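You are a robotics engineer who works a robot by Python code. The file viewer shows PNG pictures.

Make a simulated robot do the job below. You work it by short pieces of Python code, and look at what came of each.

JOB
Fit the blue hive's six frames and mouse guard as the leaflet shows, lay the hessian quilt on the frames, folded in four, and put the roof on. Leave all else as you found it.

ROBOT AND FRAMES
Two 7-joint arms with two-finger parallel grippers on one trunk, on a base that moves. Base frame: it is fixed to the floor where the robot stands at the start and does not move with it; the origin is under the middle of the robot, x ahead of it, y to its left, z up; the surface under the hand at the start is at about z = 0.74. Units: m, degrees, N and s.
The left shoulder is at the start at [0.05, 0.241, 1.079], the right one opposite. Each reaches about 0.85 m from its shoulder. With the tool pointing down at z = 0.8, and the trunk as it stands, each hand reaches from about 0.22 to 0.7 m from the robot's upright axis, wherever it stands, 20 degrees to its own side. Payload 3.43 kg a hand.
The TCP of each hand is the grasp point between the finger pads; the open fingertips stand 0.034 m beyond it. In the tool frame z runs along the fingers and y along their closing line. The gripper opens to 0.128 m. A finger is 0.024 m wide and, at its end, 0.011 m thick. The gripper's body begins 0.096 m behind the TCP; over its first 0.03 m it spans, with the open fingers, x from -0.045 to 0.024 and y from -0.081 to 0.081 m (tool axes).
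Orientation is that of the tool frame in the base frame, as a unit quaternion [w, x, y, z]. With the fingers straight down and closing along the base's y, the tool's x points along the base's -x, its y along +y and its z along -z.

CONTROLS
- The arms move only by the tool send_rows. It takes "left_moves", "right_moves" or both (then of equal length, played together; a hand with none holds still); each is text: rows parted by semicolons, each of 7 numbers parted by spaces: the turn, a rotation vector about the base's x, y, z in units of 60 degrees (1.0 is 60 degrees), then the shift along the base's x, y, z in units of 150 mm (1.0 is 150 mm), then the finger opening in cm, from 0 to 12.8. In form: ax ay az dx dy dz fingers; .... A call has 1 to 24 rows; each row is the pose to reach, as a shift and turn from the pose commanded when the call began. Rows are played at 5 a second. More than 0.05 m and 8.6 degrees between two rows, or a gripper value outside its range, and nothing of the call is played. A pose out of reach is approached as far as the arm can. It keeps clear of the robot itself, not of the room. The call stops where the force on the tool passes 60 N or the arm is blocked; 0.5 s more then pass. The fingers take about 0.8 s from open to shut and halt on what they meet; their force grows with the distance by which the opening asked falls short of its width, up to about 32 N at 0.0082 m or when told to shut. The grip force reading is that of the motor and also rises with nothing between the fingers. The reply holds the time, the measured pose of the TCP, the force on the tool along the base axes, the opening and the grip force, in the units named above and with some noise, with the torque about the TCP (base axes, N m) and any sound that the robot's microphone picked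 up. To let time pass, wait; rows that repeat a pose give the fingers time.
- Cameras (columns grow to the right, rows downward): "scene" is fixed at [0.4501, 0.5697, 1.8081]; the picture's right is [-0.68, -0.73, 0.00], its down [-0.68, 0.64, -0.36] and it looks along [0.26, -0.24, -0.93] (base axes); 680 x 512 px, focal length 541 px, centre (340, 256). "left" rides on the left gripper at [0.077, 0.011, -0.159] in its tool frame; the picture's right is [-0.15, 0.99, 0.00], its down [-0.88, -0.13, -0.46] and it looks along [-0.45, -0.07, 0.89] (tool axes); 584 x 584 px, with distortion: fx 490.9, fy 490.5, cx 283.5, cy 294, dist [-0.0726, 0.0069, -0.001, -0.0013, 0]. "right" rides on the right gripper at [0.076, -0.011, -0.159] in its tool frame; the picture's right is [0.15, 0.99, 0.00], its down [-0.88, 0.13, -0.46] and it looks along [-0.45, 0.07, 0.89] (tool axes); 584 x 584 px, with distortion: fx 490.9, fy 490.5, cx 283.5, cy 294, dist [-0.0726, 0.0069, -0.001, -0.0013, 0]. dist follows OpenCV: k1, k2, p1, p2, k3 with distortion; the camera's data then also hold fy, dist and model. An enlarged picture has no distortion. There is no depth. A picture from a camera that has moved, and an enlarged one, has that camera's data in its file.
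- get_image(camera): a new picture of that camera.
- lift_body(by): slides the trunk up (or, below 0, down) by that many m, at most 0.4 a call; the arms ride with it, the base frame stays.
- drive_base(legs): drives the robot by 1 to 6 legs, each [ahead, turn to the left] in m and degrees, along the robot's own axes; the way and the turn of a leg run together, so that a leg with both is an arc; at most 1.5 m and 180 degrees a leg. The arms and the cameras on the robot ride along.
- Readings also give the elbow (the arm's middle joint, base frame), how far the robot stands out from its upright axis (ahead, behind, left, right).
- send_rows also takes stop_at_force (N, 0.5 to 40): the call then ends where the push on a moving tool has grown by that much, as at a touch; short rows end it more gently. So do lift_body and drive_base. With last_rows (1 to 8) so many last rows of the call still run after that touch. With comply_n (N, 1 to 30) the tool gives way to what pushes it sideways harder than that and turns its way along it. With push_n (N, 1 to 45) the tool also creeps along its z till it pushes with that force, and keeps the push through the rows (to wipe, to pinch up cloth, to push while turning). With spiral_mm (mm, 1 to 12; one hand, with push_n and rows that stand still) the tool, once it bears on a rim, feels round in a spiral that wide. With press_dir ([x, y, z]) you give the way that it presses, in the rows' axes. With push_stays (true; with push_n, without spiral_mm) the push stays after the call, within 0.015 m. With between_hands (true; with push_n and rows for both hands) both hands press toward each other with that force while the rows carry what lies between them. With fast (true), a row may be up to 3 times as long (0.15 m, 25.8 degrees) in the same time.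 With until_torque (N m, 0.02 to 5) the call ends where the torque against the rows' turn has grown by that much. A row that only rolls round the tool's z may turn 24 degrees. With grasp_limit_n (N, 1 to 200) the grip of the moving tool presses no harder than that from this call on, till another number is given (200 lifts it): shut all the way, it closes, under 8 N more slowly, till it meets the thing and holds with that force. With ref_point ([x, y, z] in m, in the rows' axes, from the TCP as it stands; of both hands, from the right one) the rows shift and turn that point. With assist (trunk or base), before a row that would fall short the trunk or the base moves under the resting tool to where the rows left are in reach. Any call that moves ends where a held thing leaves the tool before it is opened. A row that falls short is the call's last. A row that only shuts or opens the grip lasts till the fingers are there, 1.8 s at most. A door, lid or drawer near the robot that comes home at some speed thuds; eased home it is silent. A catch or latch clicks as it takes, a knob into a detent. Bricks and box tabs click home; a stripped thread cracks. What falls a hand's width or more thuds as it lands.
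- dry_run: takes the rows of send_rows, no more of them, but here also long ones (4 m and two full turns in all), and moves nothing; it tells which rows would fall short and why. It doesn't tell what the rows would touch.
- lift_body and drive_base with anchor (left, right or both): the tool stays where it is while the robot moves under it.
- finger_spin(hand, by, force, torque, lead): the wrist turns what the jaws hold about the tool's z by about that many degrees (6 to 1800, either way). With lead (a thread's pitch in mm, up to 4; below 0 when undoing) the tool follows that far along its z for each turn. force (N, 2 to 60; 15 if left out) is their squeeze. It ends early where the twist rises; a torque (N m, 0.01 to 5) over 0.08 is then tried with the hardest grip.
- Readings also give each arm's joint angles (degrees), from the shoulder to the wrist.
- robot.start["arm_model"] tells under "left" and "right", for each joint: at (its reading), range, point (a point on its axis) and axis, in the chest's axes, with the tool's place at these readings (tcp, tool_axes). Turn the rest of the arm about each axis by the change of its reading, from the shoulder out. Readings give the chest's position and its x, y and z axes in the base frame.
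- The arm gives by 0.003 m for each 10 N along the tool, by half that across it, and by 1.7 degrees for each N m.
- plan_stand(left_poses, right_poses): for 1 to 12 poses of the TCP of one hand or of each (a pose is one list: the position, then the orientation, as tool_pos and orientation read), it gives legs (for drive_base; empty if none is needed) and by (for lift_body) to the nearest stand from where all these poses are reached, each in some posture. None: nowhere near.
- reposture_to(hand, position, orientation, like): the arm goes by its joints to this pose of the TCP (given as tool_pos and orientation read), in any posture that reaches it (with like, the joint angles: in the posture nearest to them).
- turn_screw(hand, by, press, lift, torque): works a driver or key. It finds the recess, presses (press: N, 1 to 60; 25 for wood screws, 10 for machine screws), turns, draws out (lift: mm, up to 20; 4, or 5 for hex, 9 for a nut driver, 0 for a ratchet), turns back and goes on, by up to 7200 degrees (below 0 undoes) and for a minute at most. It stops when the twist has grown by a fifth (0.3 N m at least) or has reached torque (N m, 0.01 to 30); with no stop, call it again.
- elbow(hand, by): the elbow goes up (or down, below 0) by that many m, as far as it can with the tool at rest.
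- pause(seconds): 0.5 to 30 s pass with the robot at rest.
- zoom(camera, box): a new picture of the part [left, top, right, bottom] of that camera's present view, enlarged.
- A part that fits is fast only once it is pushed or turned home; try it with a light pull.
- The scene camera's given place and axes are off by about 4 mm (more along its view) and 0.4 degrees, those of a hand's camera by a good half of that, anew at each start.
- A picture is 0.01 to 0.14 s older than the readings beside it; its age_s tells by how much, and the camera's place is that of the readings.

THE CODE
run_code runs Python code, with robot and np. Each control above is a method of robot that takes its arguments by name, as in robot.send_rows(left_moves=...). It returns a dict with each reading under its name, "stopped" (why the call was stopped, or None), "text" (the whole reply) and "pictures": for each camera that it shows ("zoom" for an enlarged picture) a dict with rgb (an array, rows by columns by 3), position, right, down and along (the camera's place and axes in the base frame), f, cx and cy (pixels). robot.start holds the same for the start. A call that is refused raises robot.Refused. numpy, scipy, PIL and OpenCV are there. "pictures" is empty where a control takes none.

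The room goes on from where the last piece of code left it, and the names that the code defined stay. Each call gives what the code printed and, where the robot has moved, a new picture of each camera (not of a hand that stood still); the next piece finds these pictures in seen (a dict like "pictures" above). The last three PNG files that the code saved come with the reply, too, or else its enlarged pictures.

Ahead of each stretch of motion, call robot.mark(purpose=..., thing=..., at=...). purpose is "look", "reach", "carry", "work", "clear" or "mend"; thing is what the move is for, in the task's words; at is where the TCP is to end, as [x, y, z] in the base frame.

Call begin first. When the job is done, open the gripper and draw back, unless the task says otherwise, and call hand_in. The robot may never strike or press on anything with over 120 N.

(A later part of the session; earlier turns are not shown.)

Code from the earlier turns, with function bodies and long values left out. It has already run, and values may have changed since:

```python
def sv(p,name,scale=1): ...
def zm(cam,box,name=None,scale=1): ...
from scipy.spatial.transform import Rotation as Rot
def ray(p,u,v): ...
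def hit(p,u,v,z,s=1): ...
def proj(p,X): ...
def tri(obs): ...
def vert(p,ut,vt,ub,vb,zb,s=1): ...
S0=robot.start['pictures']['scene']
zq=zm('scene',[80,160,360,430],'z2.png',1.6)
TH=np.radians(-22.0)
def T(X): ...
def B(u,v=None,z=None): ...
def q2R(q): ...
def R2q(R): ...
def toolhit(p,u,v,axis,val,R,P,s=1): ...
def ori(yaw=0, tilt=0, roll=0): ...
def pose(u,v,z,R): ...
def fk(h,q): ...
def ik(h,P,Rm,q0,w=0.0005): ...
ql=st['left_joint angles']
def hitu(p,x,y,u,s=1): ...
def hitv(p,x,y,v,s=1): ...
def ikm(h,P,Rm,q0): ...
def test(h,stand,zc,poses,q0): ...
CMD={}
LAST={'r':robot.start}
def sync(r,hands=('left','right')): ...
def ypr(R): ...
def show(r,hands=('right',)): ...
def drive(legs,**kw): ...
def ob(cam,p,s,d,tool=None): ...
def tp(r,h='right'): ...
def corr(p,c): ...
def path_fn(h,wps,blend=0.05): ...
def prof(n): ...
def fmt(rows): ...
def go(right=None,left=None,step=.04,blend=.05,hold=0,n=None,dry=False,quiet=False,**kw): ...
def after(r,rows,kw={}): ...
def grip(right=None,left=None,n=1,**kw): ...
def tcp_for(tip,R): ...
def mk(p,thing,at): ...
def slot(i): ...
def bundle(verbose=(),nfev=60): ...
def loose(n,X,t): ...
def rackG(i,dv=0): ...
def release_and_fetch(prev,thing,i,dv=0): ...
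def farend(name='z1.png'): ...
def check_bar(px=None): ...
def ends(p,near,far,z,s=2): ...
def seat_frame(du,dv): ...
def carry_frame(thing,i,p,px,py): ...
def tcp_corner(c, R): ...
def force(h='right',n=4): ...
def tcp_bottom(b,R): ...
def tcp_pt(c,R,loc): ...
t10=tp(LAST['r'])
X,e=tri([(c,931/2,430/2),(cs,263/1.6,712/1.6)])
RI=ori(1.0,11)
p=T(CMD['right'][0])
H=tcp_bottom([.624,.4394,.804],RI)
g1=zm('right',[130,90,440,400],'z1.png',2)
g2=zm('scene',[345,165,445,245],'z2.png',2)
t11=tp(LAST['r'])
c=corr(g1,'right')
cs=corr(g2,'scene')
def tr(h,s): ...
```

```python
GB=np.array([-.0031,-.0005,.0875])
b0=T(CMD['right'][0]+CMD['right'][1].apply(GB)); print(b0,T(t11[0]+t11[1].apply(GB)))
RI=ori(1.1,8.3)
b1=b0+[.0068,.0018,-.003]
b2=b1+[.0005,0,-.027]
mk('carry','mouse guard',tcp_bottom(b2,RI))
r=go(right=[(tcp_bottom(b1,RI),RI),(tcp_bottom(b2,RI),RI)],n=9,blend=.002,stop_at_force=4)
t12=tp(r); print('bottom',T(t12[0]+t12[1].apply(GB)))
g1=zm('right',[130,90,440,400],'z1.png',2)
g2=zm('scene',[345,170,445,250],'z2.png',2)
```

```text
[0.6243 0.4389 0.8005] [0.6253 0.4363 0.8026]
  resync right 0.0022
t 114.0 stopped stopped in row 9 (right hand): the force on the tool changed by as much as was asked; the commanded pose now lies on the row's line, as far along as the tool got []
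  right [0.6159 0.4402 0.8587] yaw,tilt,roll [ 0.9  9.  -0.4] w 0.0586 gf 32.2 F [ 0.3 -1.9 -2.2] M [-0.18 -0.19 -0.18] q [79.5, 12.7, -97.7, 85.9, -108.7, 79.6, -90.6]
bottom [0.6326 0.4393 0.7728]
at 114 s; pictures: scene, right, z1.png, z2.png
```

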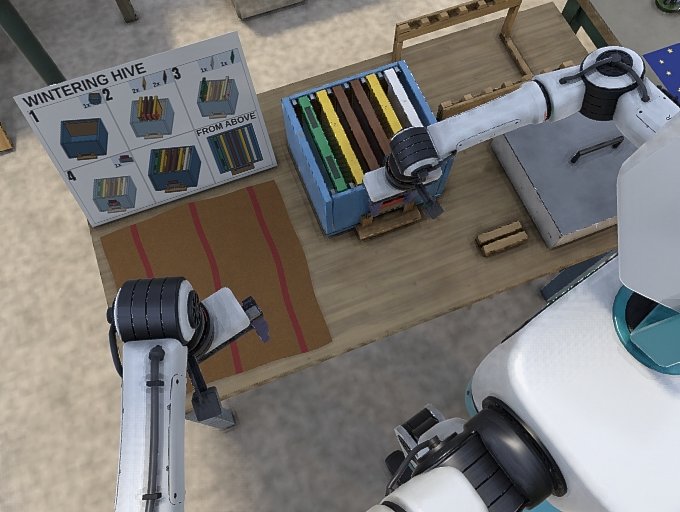

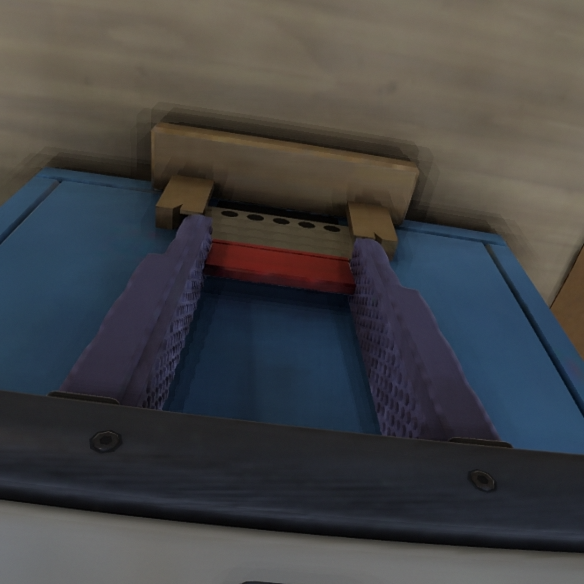

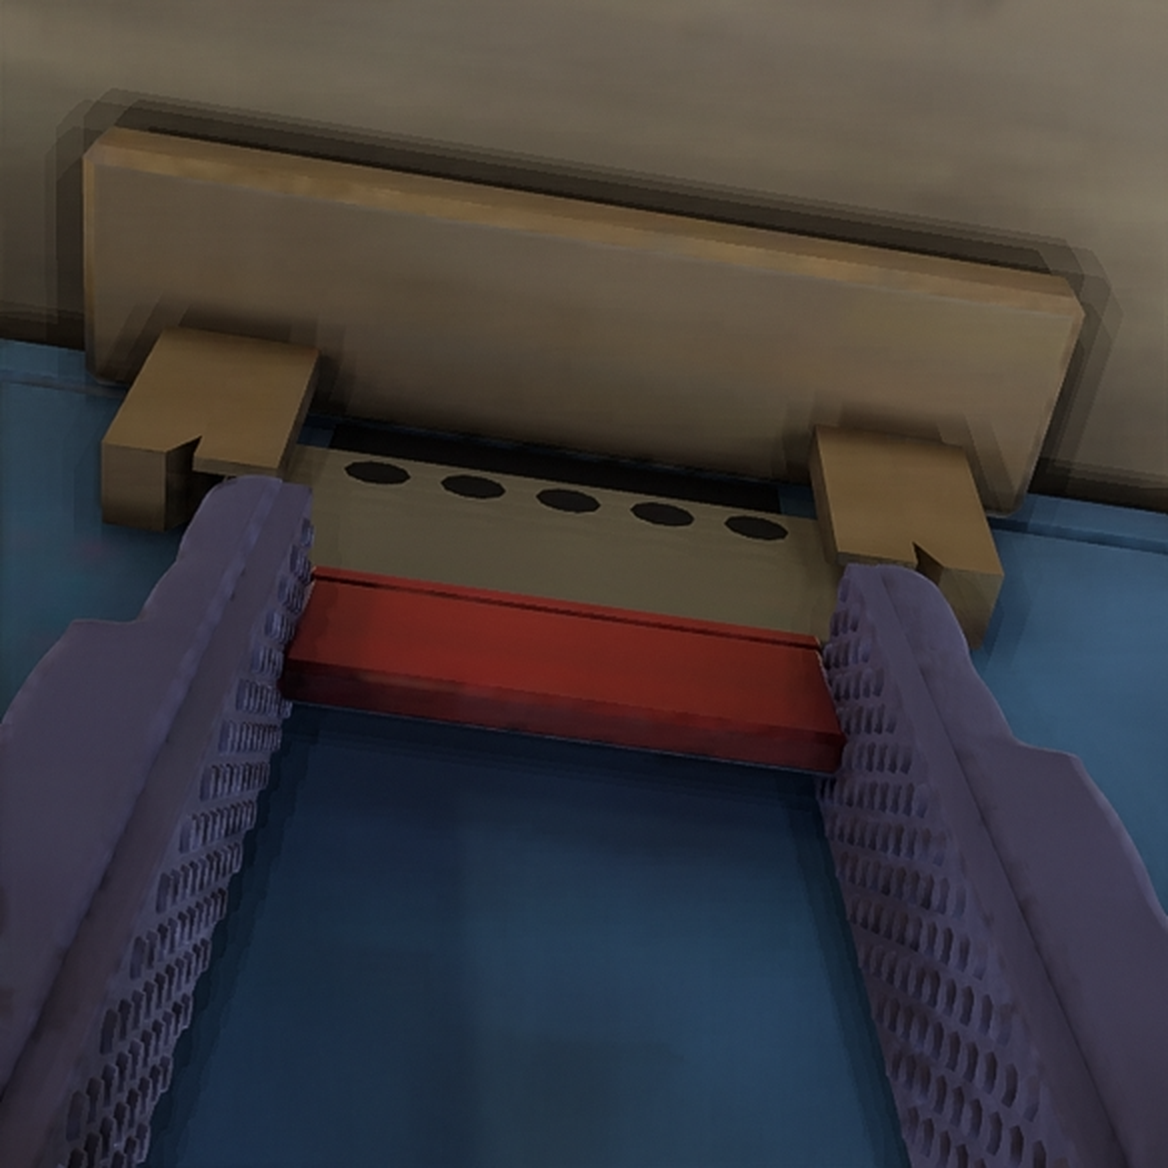

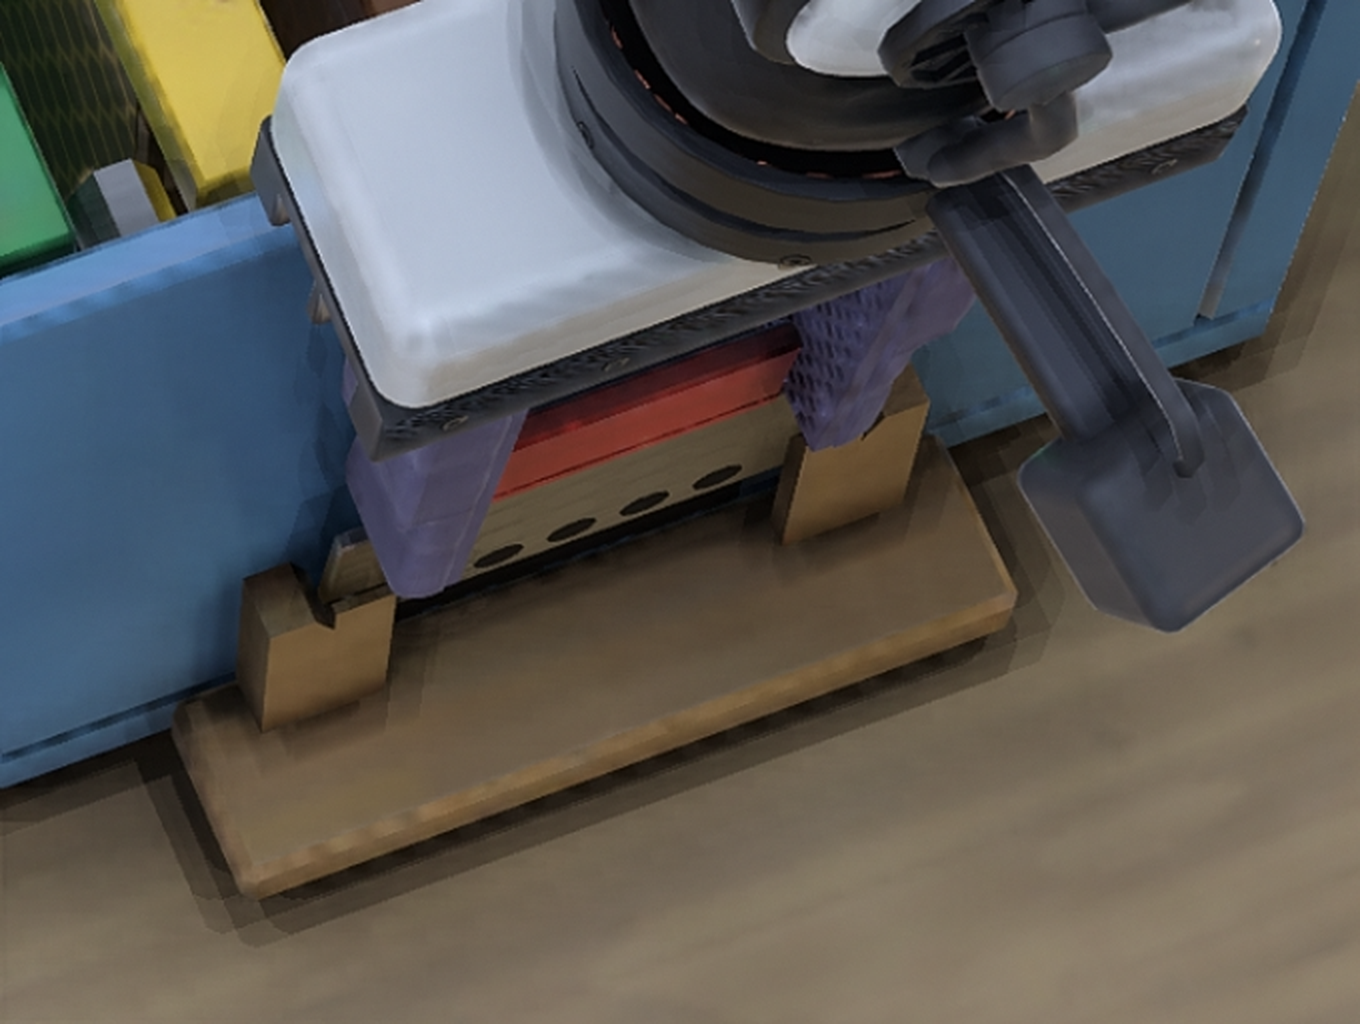

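```python
mk('clear','mouse guard',T(CMD['right'][0])+[-.03,0,.06])
r=grip(right=6.8)
g1=zm('right',[130,90,440,400],'z1.png',2)
g2=zm('scene',[345,170,445,250],'z2.png',2)
```

```text
t 115.0 stopped None []
  right [0.6147 0.4422 0.8607] yaw,tilt,roll [ 1.3  8.8 -0.3] w 0.0677 gf 0.1 F [ 0.   1.  -0.3] M [-0.01 -0.03  0.  ] q [79.6, 12.5, -97.6, 85.7, -108.5, 79.6, -90.9]
at 115 s; pictures: scene, right, z1.png, z2.png
```

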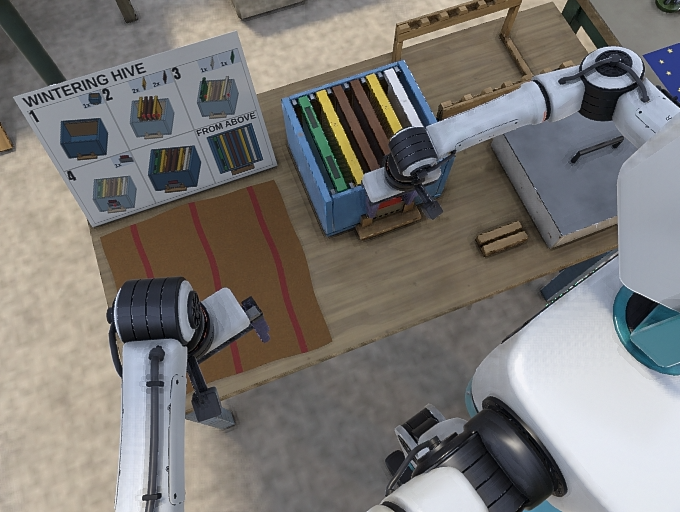

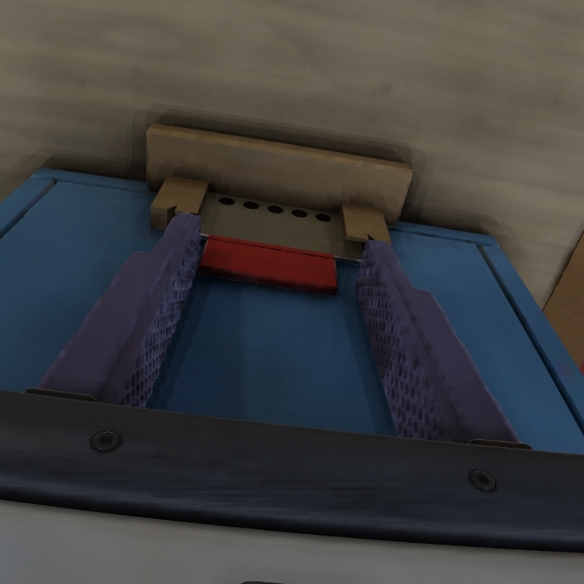

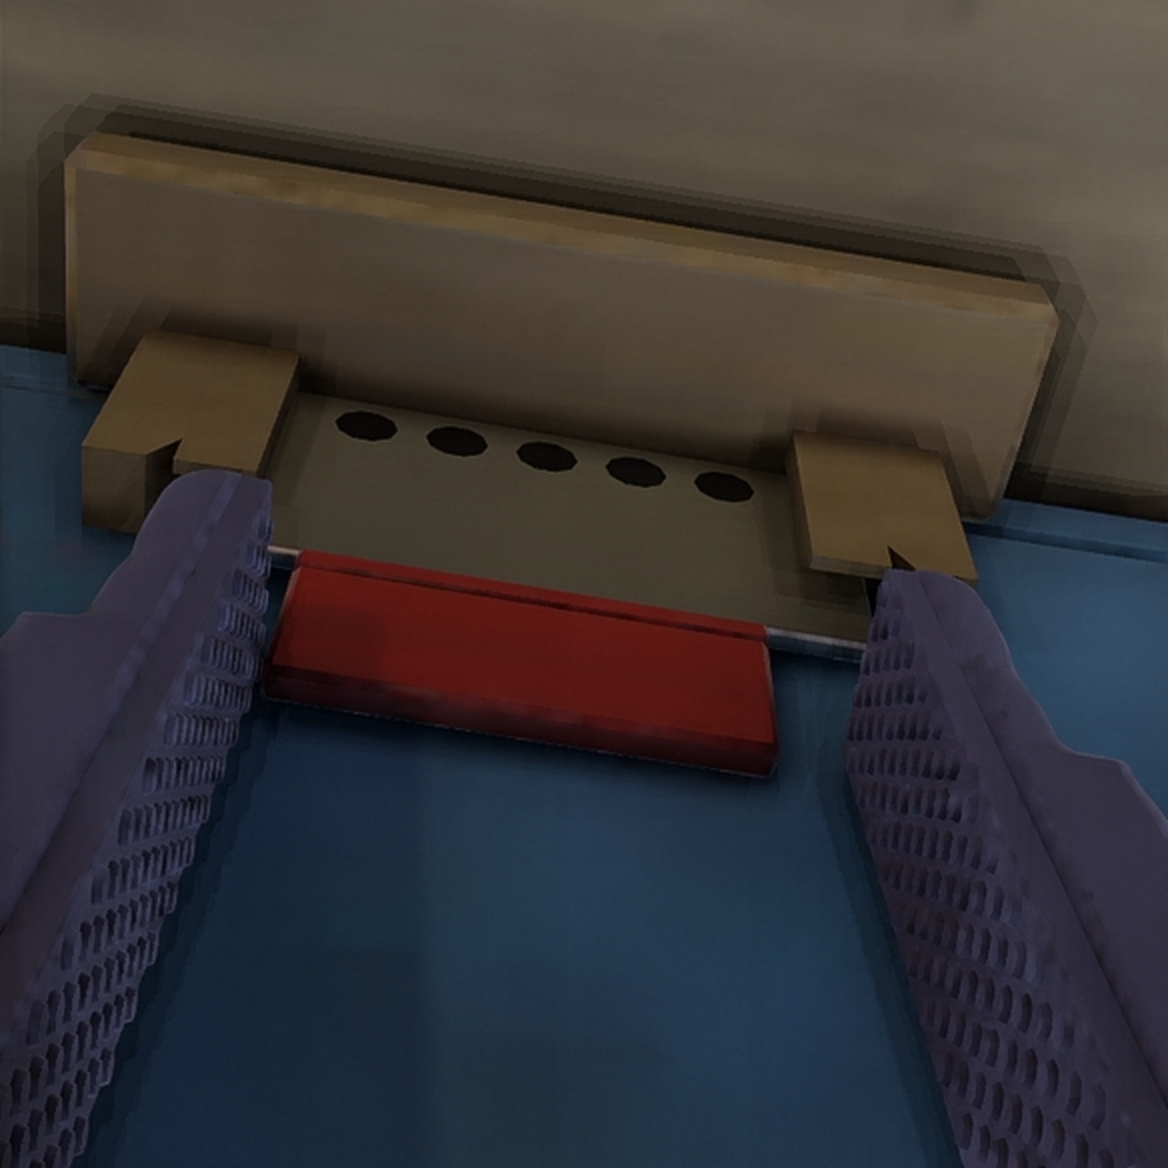

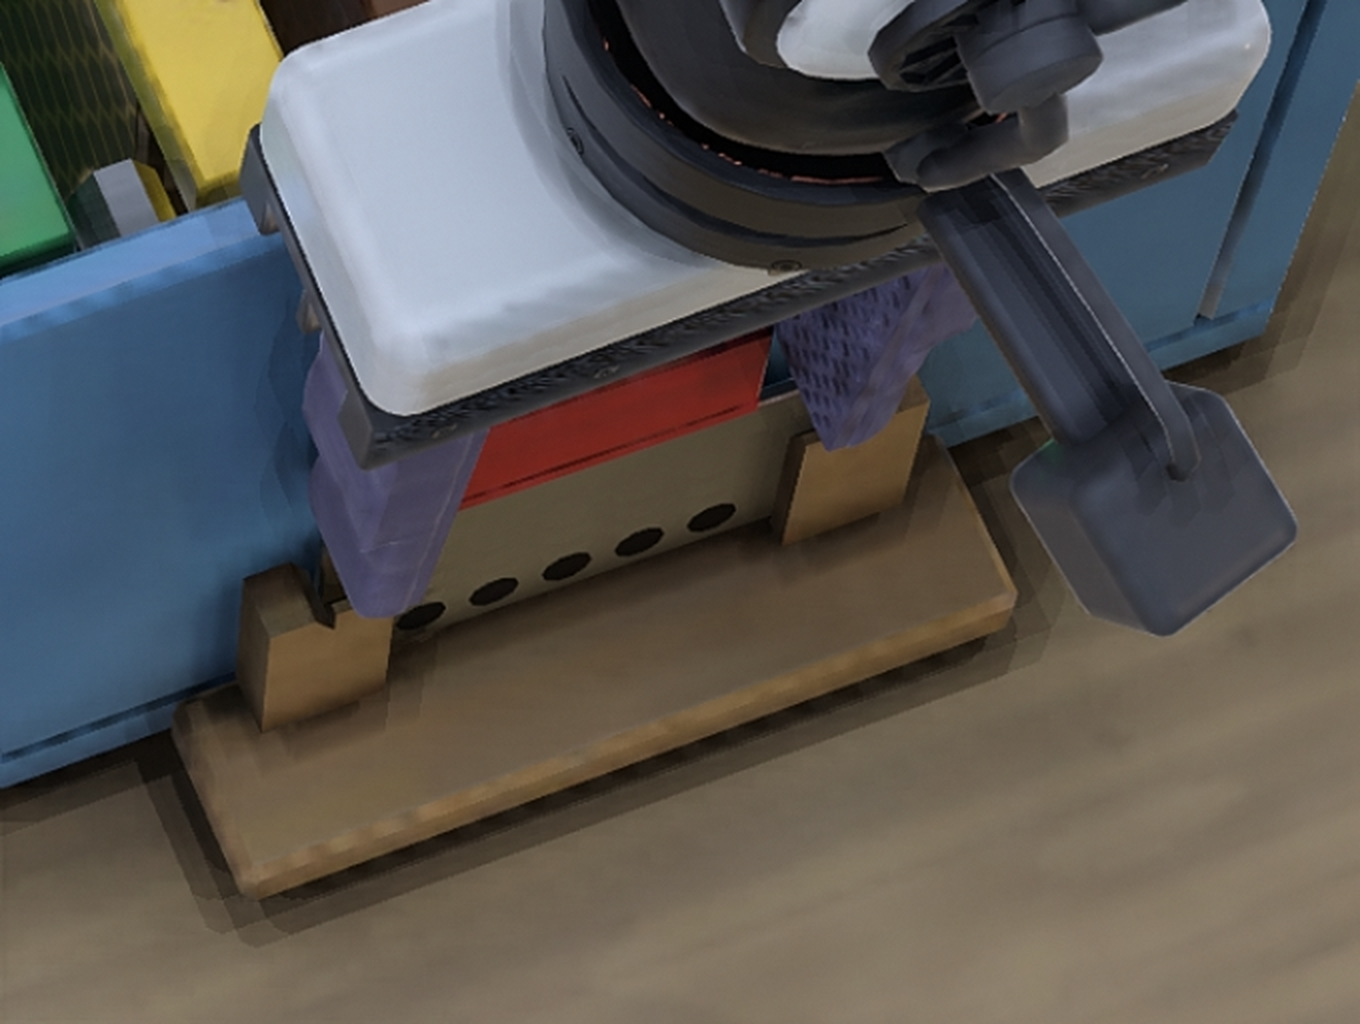

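```python
lq=zm('left',[90,130,490,450],'z1.png',2)
lq2=zm('left',[100,140,220,260],'z2.png',1.5)
sq=zm('scene',[230,165,345,260],'z3.png',1.6)
c=corr(zq,'scene')
print('quilt',[T(hit(c,*q,.745,1.6)) for q in [(181,236),(708,60),(886,548),(302,770)]])
print('mid stripe',[T(hit(c,*q,.745,1.6)) for q in [(457,128),(515,285),(540,400),(603,646)]])
print('table',[T(hit(corr(S0,'scene'),*q,.743)) for q in [(138,429),(545,273),(553,2)]],T(hit(c,145,188,.743,1.6)))
print('leaflet foot',[T(hit(c,*q,.745,1.6)) for q in [(160,204),(718,19)]])
```

```text
quilt [array([0.8012, 1.0276, 0.745 ]), array([0.8043, 0.6368, 0.745 ]), array([0.4192, 0.6393, 0.745 ]), array([0.4156, 1.0299, 0.745 ])]
mid stripe [array([0.8151, 0.8237, 0.745 ]), array([0.683 , 0.8173, 0.745 ]), array([0.5964, 0.824 , 0.745 ]), array([0.4232, 0.8314, 0.745 ])]
table [array([0.3903, 1.0407, 0.743 ]), array([0.3982, 0.1756, 0.743 ]), array([ 1.0453, -0.1937,  0.743 ])] [0.8482 1.0448 0.743 ]
leaflet foot [array([0.8308, 1.0366, 0.745 ]), array([0.8344, 0.6192, 0.745 ])]
at 115 s; pictures: z1.png, z2.png, z3.png
```

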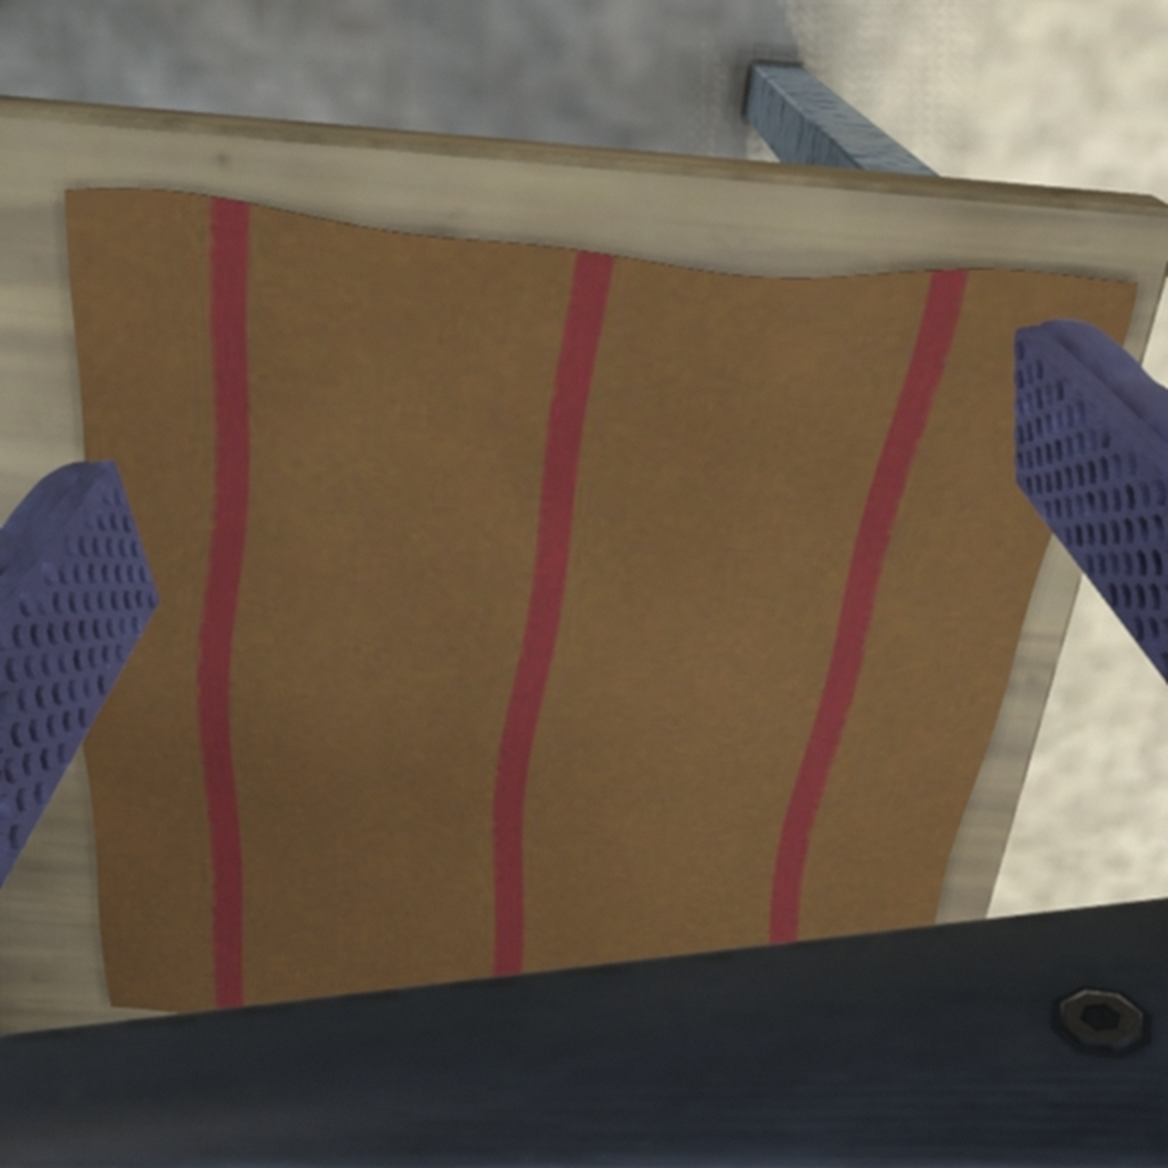

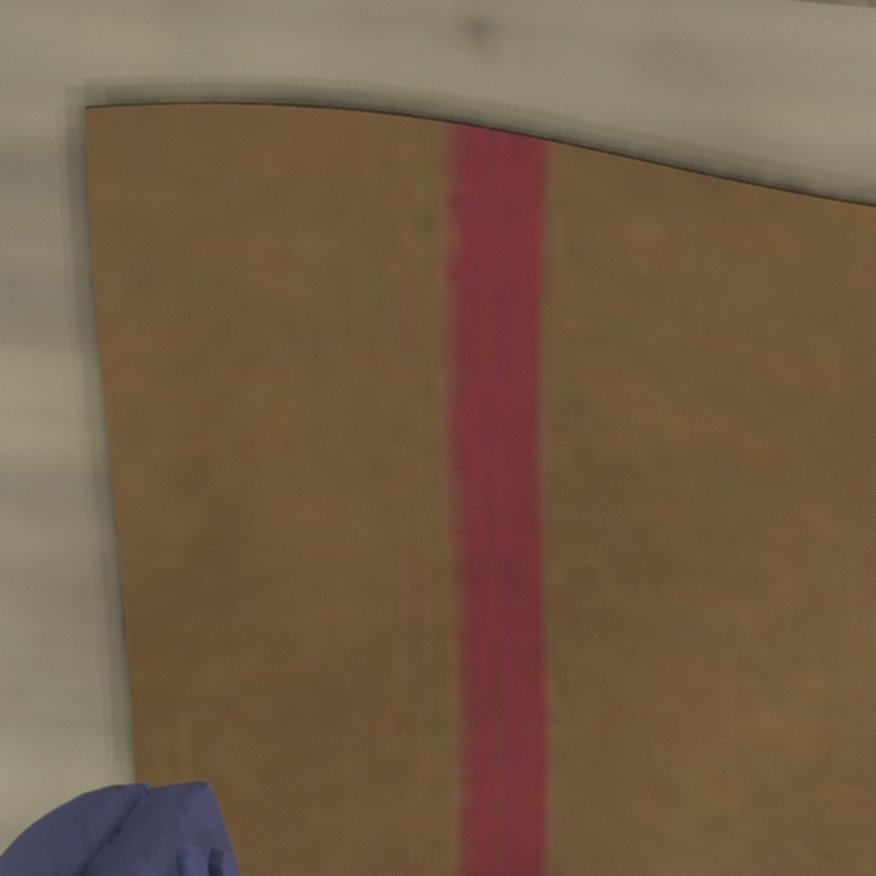

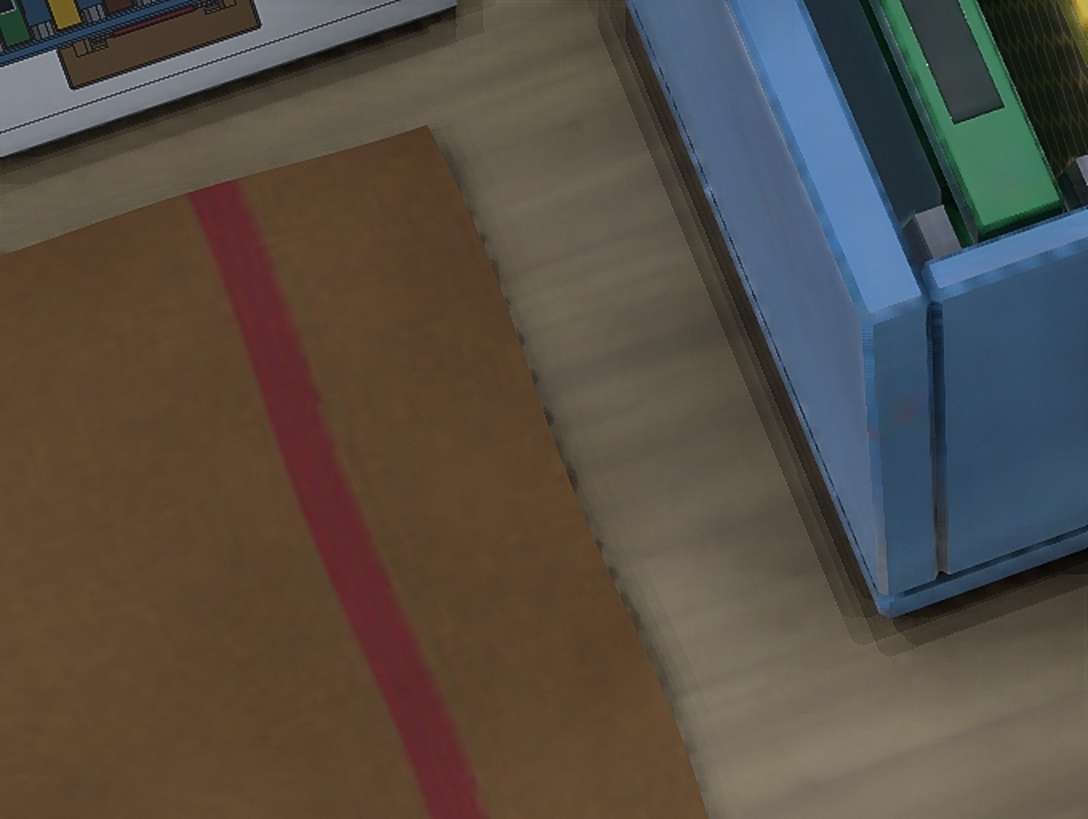

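```python
def ori2(spin=0,tilt=0,roll=0):
    # spin about the tool's own axis (as yaw), then lean: tilt>0 fingers point forward, roll>0 fingers point left
    return Rot.from_euler('z',np.degrees(TH),degrees=True)*Rot.from_euler('x',roll,degrees=True)*Rot.from_euler('y',-tilt,degrees=True)*Rot.from_euler('z',spin,degrees=True)*q2R([0,0,1,0])
print(T(ori2(0,0,20).apply([0,0,1])),T(ori2(-90).apply([1,0,0])))
def test2(h,stand,poses,q0):
    u,v,hd=stand; Rb=Rot.from_euler('z',np.degrees(TH)+hd,degrees=True); q=np.array(q0,float)
    for (nm,tip,R,zc) in poses:
        C=B(u,v,zc); P=B(tcp_for(tip,R))
        q,e,a,pts=ikm(h,Rb.inv().apply(P-C),(Rb.inv()*R).as_matrix(),q)
        print('  %-8s'%nm,np.round(q),round(e,3),round(a,1),'el',T(Rb.apply(pts[3])+C).round(2),'wr',T(Rb.apply(pts[5])+C).round(2))
qr2=[80,12,-97,86,-108,80,90]
for stand in [(.16,.66,-5),(.16,.60,0)]:
    print(stand,'right')
    test2('right',stand,[('p1',(.44,.83,.745),ori2(-180),1.1),('up',(.44,.88,.96),ori2(-180),1.1),('lay',(.44,.70,.76),ori2(-180),1.1),('p2',(.615,.715,.745),ori2(-270),1.1),('up2',(.615,.715,1.12),ori2(-270,15),1.22),('hive0',(.86,.36,1.11),ori2(-270,40),1.22),('hive1',(.665,.36,.93),ori2(-270,30),1.22),('roof',(.585,-.01,.82),ori2(-270,0),1.22),('roof2',(.758,.44,1.0),ori2(-270,0),1.22)],qr2)
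    print('left')
    test2('left',stand,[('p1',(.795,.822,.745),ori2(0),1.1),('up',(.795,.88,.96),ori2(0,10),1.1),('lay',(.795,.70,.76),ori2(0,5),1.1),('p2',(.615,.875,.745),ori2(-90),1.1),('up2',(.615,.875,1.12),ori2(-90,15),1.22),('hive0',(.86,.52,1.11),ori2(-90,40),1.22),('hive1',(.665,.52,.93),ori2(-90,30),1.22)],ql)
```

```text
[-0.      0.342  -0.9397] [-0.  1.  0.]
(0.16, 0.66, -5) right
  p1       [  68.  -22.  -90.   81. -111.   94.   97.] 0.002 0.5 el [0.46 0.53 1.  ] wr [0.44 0.83 1.01]
  up       [121. -22. -90.  77. -60.  78.  93.] 0.022 7.2 el [0.44 0.53 1.24] wr [0.44 0.83 1.23]
  lay      [  89.   -1. -102.  109.  -95.   79.  105.] 0.0 0.0 el [0.5  0.41 1.09] wr [0.44 0.7  1.03]
  p2       [  75.   -6.  -86.   68. -105.   89.  159.] 0.0 0.0 el [0.49 0.44 1.02] wr [0.62 0.72 1.01]
  up2      [ 128.   -4. -104.   80.  -65.   79.  164.] 0.0 0.0 el [0.44 0.43 1.4 ] wr [0.55 0.71 1.38]
  hive0    [ 102.   38.  -92.   74. -104.   64.  126.] 0.0 0.0 el [0.42 0.22 1.27] wr [0.69 0.36 1.32]
  hive1    [  69.   61.  -76.  118. -125.   72.  144.] 0.0 0.0 el [0.32 0.14 1.16] wr [0.53 0.36 1.16]
  roof     [ 70.  57. -82.  33. -89.  76.  60.] 0.0 0.0 el [0.34 0.15 1.16] wr [ 0.59 -0.01  1.09]
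  roof2    [ 101.   16. -105.   49.  -74.   88.  116.] 0.0 0.0 el [0.48 0.32 1.27] wr [0.76 0.44 1.27]
left
  p1       [-65. 146.  38.  86. 116. -42.  40.] 0.065 15.1 el [0.49 1.04 1.2 ] wr [0.7  0.89 1.04]
  up       [-65. 146.  69.  66. 106. -84.  34.] 0.0 0.0 el [0.49 1.03 1.21] wr [0.75 0.88 1.23]
  lay      [-65. 146.  46.  96. 103. -37.  58.] 0.102 21.0 el [0.49 1.04 1.2 ] wr [0.66 0.83 1.06]
  p2       [-62. 141.  35. 107. 104. -51. -33.] 0.0 0.0 el [0.47 1.06 1.2 ] wr [0.61 0.88 1.02]
  up2      [-33. 128.  54. 117. 111. -80. -31.] 0.0 0.0 el [0.37 1.12 1.38] wr [0.55 0.88 1.38]
  hive0    [-65. 146.  71. 102.  67. -39. -10.] 0.145 30.1 el [0.49 1.03 1.33] wr [0.62 0.76 1.29]
  hive1    [-65. 146.  59. 122.  64. -38.  11.] 0.143 28.6 el [0.49 1.03 1.32] wr [0.53 0.76 1.2 ]
(0.16, 0.6, 0) right
  p1       [  70.  -22.  -90.   78. -110.   88.   99.] 0.016 5.3 el [0.47 0.49 1.  ] wr [0.44 0.79 1.01]
  up       [118. -22. -90.  75. -63.  75.  96.] 0.037 12.1 el [0.46 0.49 1.23] wr [0.44 0.79 1.23]
  lay      [  86.   -6. -100.  101.  -96.   82.  108.] 0.0 0.0 el [0.51 0.41 1.07] wr [0.44 0.7  1.03]
  p2       [  75.  -11.  -85.   61. -107.   90.  161.] 0.0 0.0 el [0.5  0.44 1.02] wr [0.62 0.72 1.01]
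  up2      [ 101.  -10.  -72.   73. -100.  107.  171.] 0.0 0.0 el [0.5  0.43 1.28] wr [0.55 0.72 1.38]
  hive0    [  95.   40.  -80.   82. -115.   74.  134.] 0.0 0.0 el [0.46 0.18 1.25] wr [0.69 0.36 1.32]
  hive1    [  57.   57.  -63.  123. -132.   83.  151.] 0.0 0.0 el [0.37 0.11 1.13] wr [0.53 0.36 1.16]
  roof     [ 60.  73. -74.  63. -92.  75.  78.] 0.0 0.0 el [0.31 0.07 1.17] wr [ 0.59 -0.01  1.09]
  roof2    [ 102.   18. -106.   56.  -74.   87.  126.] 0.0 0.0 el [0.5  0.28 1.28] wr [0.76 0.44 1.27]
left
  p1       [-65. 146.  37.  85. 117. -41.  33.] 0.071 16.3 el [0.46 1.   1.2 ] wr [0.68 0.88 1.04]
  up       [-65. 146.  67.  63. 108. -81.  26.] 0.007 2.2 el [0.46 1.   1.21] wr [0.73 0.89 1.22]
  lay      [-65. 146.  46.  95. 104. -36.  51.] 0.102 20.8 el [0.46 1.   1.2 ] wr [0.65 0.82 1.06]
  p2       [-62. 141.  34. 102. 108. -51. -45.] 0.0 0.0 el [0.44 1.03 1.2 ] wr [0.61 0.88 1.02]
  up2      [-33. 126.  50. 112. 111. -78. -42.] 0.0 0.0 el [0.33 1.08 1.38] wr [0.55 0.88 1.38]
  hive0    [-65. 146.  71. 102.  68. -38. -14.] 0.137 28.0 el [0.46 1.   1.33] wr [0.61 0.74 1.29]
  hive1    [-65. 146.  58. 123.  63. -38.   8.] 0.127 25.6 el [0.46 1.   1.32] wr [0.52 0.73 1.2 ]
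at 115 s; pictures: none, as the robot has not moved
```

```python
ql2=[85,10,90,70,100,-80,40]
for stand in [(.16,.66,-5),(.16,.72,-15)]:
    print(stand,'left')
    test2('left',stand,[('p1',(.795,.822,.745),ori2(0),1.1),('up',(.795,.88,.96),ori2(0,10),1.1),('lay',(.795,.70,.76),ori2(0,5),1.1),('p2',(.615,.875,.745),ori2(-90),1.1),('up2',(.615,.875,1.12),ori2(-90,15),1.22),('hive0',(.86,.52,1.11),ori2(-90,40),1.22),('hive1',(.665,.52,.93),ori2(-90,30),1.22)],ql2)
print(np.round(fk('left',[90,0,90,90,90,-90,0])[0],2),np.round(fk('left',[90,0,-90,90,90,-90,0])[0],2),np.round(fk('right',[90,0,-90,90,-90,90,0])[0],2))
```

```text
(0.16, 0.66, -5) left
  p1       [ 73. -20. 146.   3. 163. -79.  37.] 0.042 44.5 el [0.5  0.78 1.  ] wr [0.76 0.65 0.92]
  up       [ 95. -16. 146.   3. 163. -99.  19.] 0.045 51.4 el [0.53 0.8  1.11] wr [0.8  0.69 1.13]
  lay      [ 72. -22. 146.   3. 163. -65.  45.] 0.095 38.4 el [0.49 0.77 1.  ] wr [0.75 0.63 0.91]
  p2       [  67.  -20.  146.    3.  163. -102.  -59.] 0.107 55.4 el [0.49 0.78 0.97] wr [0.74 0.65 0.86]
  up2      [ 103.  -21.  146.   14.  163. -114.  -77.] 0.154 61.0 el [0.51 0.77 1.27] wr [0.79 0.67 1.3 ]
  hive0    [ 85. -22. 146.   3. 163. -17. -31.] 0.177 33.2 el [0.51 0.77 1.18] wr [0.78 0.63 1.16]
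  hive1    [ 87. -22. 146.   3.  50.  83. 109.] 0.115 38.6 el [0.51 0.77 1.19] wr [0.78 0.63 1.18]
(0.16, 0.72, -15) left
  p1       [ 72. -16. 146.   3. 163. -83.  42.] 0.052 46.8 el [0.52 0.79 0.99] wr [0.77 0.64 0.91]
  up       [  95.  -11.  146.    3.  163. -106.   20.] 0.057 52.1 el [0.55 0.81 1.11] wr [0.82 0.68 1.14]
  lay      [ 73. -22. 146.   3. 163. -74.  52.] 0.066 39.9 el [0.51 0.77 1.  ] wr [0.74 0.59 0.92]
  p2       [  65.  -19.  146.    3.  163. -105.  -51.] 0.122 58.4 el [0.5  0.78 0.96] wr [0.73 0.62 0.85]
  up2      [ 113.  -22.  146.   32.  163. -114.  -75.] 0.15 65.6 el [0.51 0.77 1.32] wr [0.79 0.66 1.31]
  hive0    [ 89. -22. 146.   3. 163. -40. -29.] 0.152 23.6 el [0.52 0.76 1.2 ] wr [0.76 0.58 1.2 ]
  hive1    [ 66. -22. 146.   3. 163. -25. -23.] 0.274 20.2 el [0.49 0.77 1.08] wr [0.71 0.59 0.97]
[0.38 0.56 0.24] [ 0.38 -0.08 -0.24] [ 0.38  0.08 -0.24]
at 115 s; pictures: none, as the robot has not moved
```

```python
ql2=[85,10,-90,70,85,-80,40]
for stand in [(.16,.66,-5),(.16,.72,-15)]:
    print(stand,'left')
    test2('left',stand,[('p1',(.795,.822,.745),ori2(0),1.1),('up',(.795,.88,.96),ori2(0,10),1.1),('lay',(.795,.70,.76),ori2(0,5),1.1),('p2',(.615,.875,.745),ori2(-90),1.1),('up2',(.615,.875,1.12),ori2(-90,15),1.22),('hive0',(.86,.52,1.11),ori2(-90,40),1.22),('hive1',(.665,.52,.93),ori2(-90,30),1.22)],ql2)
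stand=(.16,.72,-15);print(stand,'right')
test2('right',stand,[('p1',(.44,.83,.745),ori2(-180),1.1),('up',(.44,.88,.96),ori2(-180),1.1),('lay',(.44,.70,.76),ori2(-180),1.1),('p2',(.615,.715,.745),ori2(-270),1.1),('up2',(.615,.715,1.12),ori2(-270,15),1.22),('hive0',(.86,.36,1.11),ori2(-270,40),1.22),('hive1',(.665,.36,.93),ori2(-270,30),1.22),('roof',(.585,-.01,.82),ori2(-270,0),1.22),('roof2',(.758,.44,1.0),ori2(-270,0),1.22)],qr2)
# nearer side-by-side hold for the first fold
for stand in [(.16,.60,0),(.16,.68,0)]:
    print(stand)
    test2('right',stand,[('A p1',(.61,.655,.745),ori2(-90),1.1),('A up',(.62,.655,.96),ori2(-90),1.1)],[80,12,-97,86,-108,80,0])
    test2('left',stand,[('A p1',(.61,1.01,.745),ori2(-90),1.1),('A up',(.62,1.01,.96),ori2(-90),1.1)],ql2)
```

```text
(0.16, 0.66, -5) left
  p1       [ 83.  21. -95.  47.  90. -81.  32.] 0.0 0.0 el [0.53 0.96 1.06] wr [0.79 0.82 1.02]
  up       [109.  35. -99.  66.  98. -89.  35.] 0.0 0.0 el [0.5  1.04 1.18] wr [0.75 0.88 1.23]
  lay      [ 85.   7. -97.  45.  89. -78.  43.] 0.0 0.0 el [0.54 0.89 1.07] wr [0.77 0.7  1.03]
  p2       [ 83.  54. -97. 107.  82. -79. -31.] 0.0 0.0 el [0.45 1.12 1.07] wr [0.61 0.88 1.02]
  up2      [ 130.   57. -106.  117.  104.  -90.  -27.] 0.0 0.0 el [0.4  1.13 1.33] wr [0.55 0.88 1.38]
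  hive0    [101. -19. -90.  31.  66. -74. -32.] 0.0 0.0 el [0.5  0.75 1.28] wr [0.69 0.52 1.32]
  hive1    [ 89.  -6. -99.  83.  60. -84.   8.] 0.0 0.0 el [0.53 0.82 1.21] wr [0.53 0.52 1.16]
(0.16, 0.72, -15) left
  p1       [ 84.  33. -95.  62.  90. -80.  45.] 0.0 0.0 el [0.57 1.01 1.07] wr [0.79 0.82 1.02]
  up       [ 114.   45. -104.   79.   98.  -89.   47.] 0.0 0.0 el [0.53 1.08 1.19] wr [0.75 0.88 1.23]
  lay      [  88.   16. -101.   55.   91.  -76.   55.] 0.0 0.0 el [0.58 0.93 1.08] wr [0.77 0.7  1.03]
  p2       [ 82.  60. -97. 115.  80. -79. -19.] 0.0 0.0 el [0.5  1.15 1.07] wr [0.61 0.88 1.01]
  up2      [ 134.   61. -107.  123.  105.  -93.  -15.] 0.0 0.0 el [0.46 1.16 1.33] wr [0.55 0.88 1.38]
  hive0    [101. -15. -91.  31.  64. -78. -27.] 0.0 0.0 el [0.52 0.77 1.28] wr [0.69 0.52 1.32]
  hive1    [  90.   -5. -101.   79.   63.  -85.   13.] 0.0 0.0 el [0.56 0.81 1.22] wr [0.53 0.52 1.16]
(0.16, 0.72, -15) right
  p1       [  73.  -21.  -94.   87. -106.   91.   94.] 0.0 0.0 el [0.44 0.53 1.01] wr [0.44 0.83 1.01]
  up       [125. -22. -90.  82. -56.  77.  87.] 0.016 5.4 el [0.4  0.55 1.26] wr [0.44 0.84 1.23]
  lay      [  90.    1. -103.  111.  -95.   78.   96.] 0.0 0.0 el [0.45 0.41 1.09] wr [0.44 0.7  1.03]
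  p2       [ 80.  -9. -93.  66. -99.  85. 151.] 0.0 0.0 el [0.45 0.46 1.05] wr [0.62 0.71 1.01]
  up2      [ 130.   -6. -106.   80.  -60.   74.  154.] 0.0 0.0 el [0.39 0.46 1.41] wr [0.55 0.71 1.38]
  hive0    [101.  24. -92.  54. -95.  60. 108.] 0.0 0.0 el [0.4  0.3  1.27] wr [0.69 0.36 1.32]
  hive1    [  74.   52.  -80.  105. -119.   66.  130.] 0.0 0.0 el [0.28 0.2  1.17] wr [0.53 0.36 1.16]
  roof     [ 75.  36. -81.   8. -92.  70.  46.] 0.024 7.8 el [0.35 0.25 1.16] wr [0.55 0.03 1.09]
  roof2    [ 95.  -8. -92.   8. -87.  94.  91.] 0.002 0.6 el [0.45 0.46 1.25] wr [0.75 0.44 1.27]
(0.16, 0.6, 0)
  A p1     [ 85.   1. -99.  76. -93.  80. -14.] 0.0 0.0 el [0.52 0.37 1.07] wr [0.61 0.66 1.02]
  A up     [ 117.   -1. -104.   70.  -60.   87.  -23.] 0.0 0.0 el [0.49 0.38 1.24] wr [0.62 0.66 1.23]
  A p1     [ 80.  69. -92.  95.  85. -79. -64.] 0.0 0.0 el [0.34 1.12 1.08] wr [0.61 1.01 1.01]
  A up     [ 126.   64. -115.   89.  105.  -98.  -66.] 0.0 0.0 el [0.34 1.11 1.18] wr [0.62 1.01 1.23]
(0.16, 0.68, 0)
  A p1     [  86.   15. -100.   89.  -94.   79.  -15.] 0.0 0.0 el [0.51 0.38 1.08] wr [0.61 0.66 1.01]
  A up     [ 119.   13. -106.   84.  -61.   86.  -24.] 0.0 0.0 el [0.48 0.39 1.24] wr [0.62 0.66 1.23]
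  A p1     [ 82.  62. -95. 101.  84. -79. -50.] 0.0 0.0 el [0.37 1.18 1.07] wr [0.61 1.01 1.02]
  A up     [ 124.   57. -113.   96.  109.  -95.  -54.] 0.0 0.0 el [0.37 1.17 1.2 ] wr [0.62 1.01 1.23]
at 115 s; pictures: none, as the robot has not moved
```

```python
for stand,zc in [((.16,.82,-20),1.207),((.16,.82,-20),1.13)]:
    print(stand,zc,'left')
    test2('left',stand,[('pre',(.68,.87,.95),ori2(0),zc),('p1',(.797,.827,.745),ori2(0),zc),('up',(.797,.90,.96),ori2(0,8),zc),('lay',(.797,.71,.76),ori2(0,10),zc),('p2',(.615,.885,.745),ori2(-90),zc),('up2',(.58,.885,1.14),ori2(-90,15),1.21)],ql2)
    print('right')
    test2('right',stand,[('p1',(.441,.833,.745),ori2(-180),zc),('up',(.441,.90,.96),ori2(-180),zc),('lay',(.441,.71,.76),ori2(-180),zc),('p2',(.615,.725,.745),ori2(-270),zc),('up2',(.58,.725,1.14),ori2(-270,15),1.21)],qr2)
stand=(.16,.48,0);print(stand)
test2('right',stand,[('hive0',(.87,.36,1.11),ori2(-270,35),1.21),('hive1',(.665,.36,.93),ori2(-270,25),1.21),('roof',(.585,-.01,.82),ori2(-270,0),1.21),('roof2',(.758,.44,1.0),ori2(-270,0),1.21)],qr2)
test2('left',stand,[('hive0',(.87,.52,1.11),ori2(-90,35),1.21),('hive1',(.665,.52,.93),ori2(-90,25),1.21)],ql2)
```

```text
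(0.16, 0.82, -20) 1.207 left
  pre      [ 101.   46. -103.  100.   97.  -84.   73.] 0.0 0.0 el [0.57 1.15 1.25] wr [0.68 0.87 1.22]
  p1       [ 72.  20. -94.  45.  85. -71.  46.] 0.0 0.0 el [0.59 1.02 1.11] wr [0.8  0.83 1.02]
  up       [ 97.  44. -96.  82.  88. -85.  57.] 0.0 0.0 el [0.58 1.14 1.23] wr [0.76 0.9  1.23]
  lay      [ 73.   5. -94.  39.  75. -68.  58.] 0.0 0.0 el [0.57 0.93 1.11] wr [0.75 0.71 1.03]
  p2       [ 64.  48. -93. 105.  67. -73.  -9.] 0.0 0.0 el [0.55 1.16 1.11] wr [0.61 0.89 1.02]
  up2      [ 139.   48. -104.  123.  114.  -93.    1.] 0.0 0.0 el [0.5  1.18 1.37] wr [0.51 0.89 1.4 ]
right
  p1       [  62.   -7. -103.   93. -118.   83.   85.] 0.0 0.0 el [0.4  0.54 1.06] wr [0.44 0.83 1.02]
  up       [100. -21. -92.  92. -81.  85.  92.] 0.0 0.0 el [0.43 0.6  1.26] wr [0.44 0.9  1.23]
  lay      [  71.   14. -106.  109. -115.   77.   81.] 0.0 0.0 el [0.38 0.43 1.1 ] wr [0.44 0.71 1.03]
  p2       [  66.   -5.  -92.   60. -111.   79.  137.] 0.0 0.0 el [0.4  0.52 1.08] wr [0.62 0.73 1.02]
  up2      [ 134.    6. -104.   91.  -59.   75.  149.] 0.0 0.0 el [0.33 0.48 1.42] wr [0.51 0.72 1.4 ]
(0.16, 0.82, -20) 1.13 left
  pre      [ 115.   44. -107.   98.  107.  -88.   71.] 0.0 0.0 el [0.56 1.15 1.22] wr [0.68 0.87 1.22]
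  p1       [ 82.  25. -98.  56.  90. -76.  51.] 0.0 0.0 el [0.6  1.04 1.09] wr [0.8  0.83 1.02]
  up       [ 111.   42. -105.   79.   99.  -87.   55.] 0.0 0.0 el [0.57 1.13 1.21] wr [0.76 0.9  1.23]
  lay      [ 83.  10. -99.  50.  82. -73.  63.] 0.0 0.0 el [0.59 0.96 1.09] wr [0.75 0.71 1.03]
  p2       [ 78.  51. -97. 112.  76. -78.  -7.] 0.0 0.0 el [0.56 1.17 1.08] wr [0.61 0.89 1.02]
  up2      [ 139.   48. -104.  123.  114.  -93.    1.] 0.0 0.0 el [0.5  1.18 1.37] wr [0.51 0.89 1.4 ]
right
  p1       [  75.   -8. -100.  100. -106.   85.   90.] 0.0 0.0 el [0.42 0.54 1.05] wr [0.44 0.83 1.01]
  up       [119. -19. -91.  89. -62.  81.  86.] 0.0 0.0 el [0.4  0.6  1.27] wr [0.44 0.9  1.23]
  lay      [  85.   14. -105.  116. -102.   78.   84.] 0.0 0.0 el [0.39 0.42 1.1 ] wr [0.44 0.71 1.03]
  p2       [  77.   -2.  -95.   69. -100.   82.  142.] 0.0 0.0 el [0.42 0.5  1.06] wr [0.62 0.73 1.01]
  up2      [ 132.    7. -102.   91.  -61.   77.  150.] 0.0 0.0 el [0.34 0.48 1.41] wr [0.51 0.72 1.4 ]
(0.16, 0.48, 0)
  hive0    [ 100.   19.  -83.   66. -112.   79.  137.] 0.0 0.0 el [0.5  0.16 1.26] wr [0.72 0.36 1.33]
  hive1    [  65.   33.  -68.  115. -131.   97.  160.] 0.0 0.0 el [0.46 0.08 1.1 ] wr [0.55 0.36 1.17]
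  roof     [ 59.  75. -73.  88. -97.  76. 103.] 0.0 0.0 el [ 0.3  -0.06  1.16] wr [ 0.59 -0.01  1.09]
  roof2    [ 101.   -1. -104.   40.  -72.   90.  130.] 0.0 0.0 el [0.51 0.26 1.27] wr [0.76 0.44 1.27]
  hive0    [101.   6. -86.  56.  70. -78. -39.] 0.0 0.0 el [0.51 0.74 1.27] wr [0.72 0.52 1.33]
  hive1    [  94.   21. -101.  106.   65.  -79.   -0.] 0.0 0.0 el [0.51 0.81 1.23] wr [0.55 0.52 1.17]
at 115 s; pictures: none, as the robot has not moved
```

```python
p=T(CMD['right'][0])
mk('clear','mouse guard',[.52,.40,1.0])
r=go(right=[(p+[-.03,0,.035],None,7.0),([.55,.42,.96],ori2(-25,4),6.0),([.53,.38,1.0],ori2(-105),5.0)],blend=[.02,.05],step=.042)
zgd=zm('scene',[345,180,435,250],'z1.png',1.6)
mk('reach','hessian quilt',[.441,.833,.779])
x,y,hd=r['robot x, y, heading']; Gp=B(.162,.83,0); d=Gp[:2]-[x,y]; a=np.degrees(np.arctan2(d[1],d[0]))
r=drive([[0,float(a-hd)],[float(np.linalg.norm(d)),0]])
x,y,hd=r['robot x, y, heading']
r=drive([[0,float(-20.5+np.degrees(TH)-hd)]]); show(r,('left','right'))
```

```text
t 118.7 stopped None []
  right [0.5304 0.3795 1.0022] yaw,tilt,roll [-104.8   -0.4    0.5] w 0.0511 gf 0.0 F [ 1.2 -0.3  0.1] M [ 0.02  0.02 -0.03] q [87.0, 25.0, -81.2, 110.5, -90.5, 97.8, 24.1]
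base [0.1815 0.818 ] 84.4 stopped None stands out [0.452, 0.28, 0.603, 0.412]
base [0.1855 0.8197] -22.6 stopped None stands out [0.453, 0.28, 0.603, 0.412]
t 129.7 stopped None []
  left [0.6529 1.05   1.099 ] yaw,tilt,roll [-22.9   0.   -0.1] w 0.1281 gf 0.1 F [ 0.4 -0.4  0. ] M [-0.04  0.01 -0.05] q [-2.9, 108.9, 15.8, 116.6, 112.5, -92.4, 30.3]
  right [0.5153 0.6137 1.0027] yaw,tilt,roll [-141.6   -0.3    0.4] w 0.0511 gf 0.1 F [-0.3 -0.3 -0.3] M [-0.02 -0.03  0.02] q [87.0, 24.9, -81.2, 110.5, -90.5, 97.9, 23.9]
at 130 s; pictures: scene, right, left, z1.png
```

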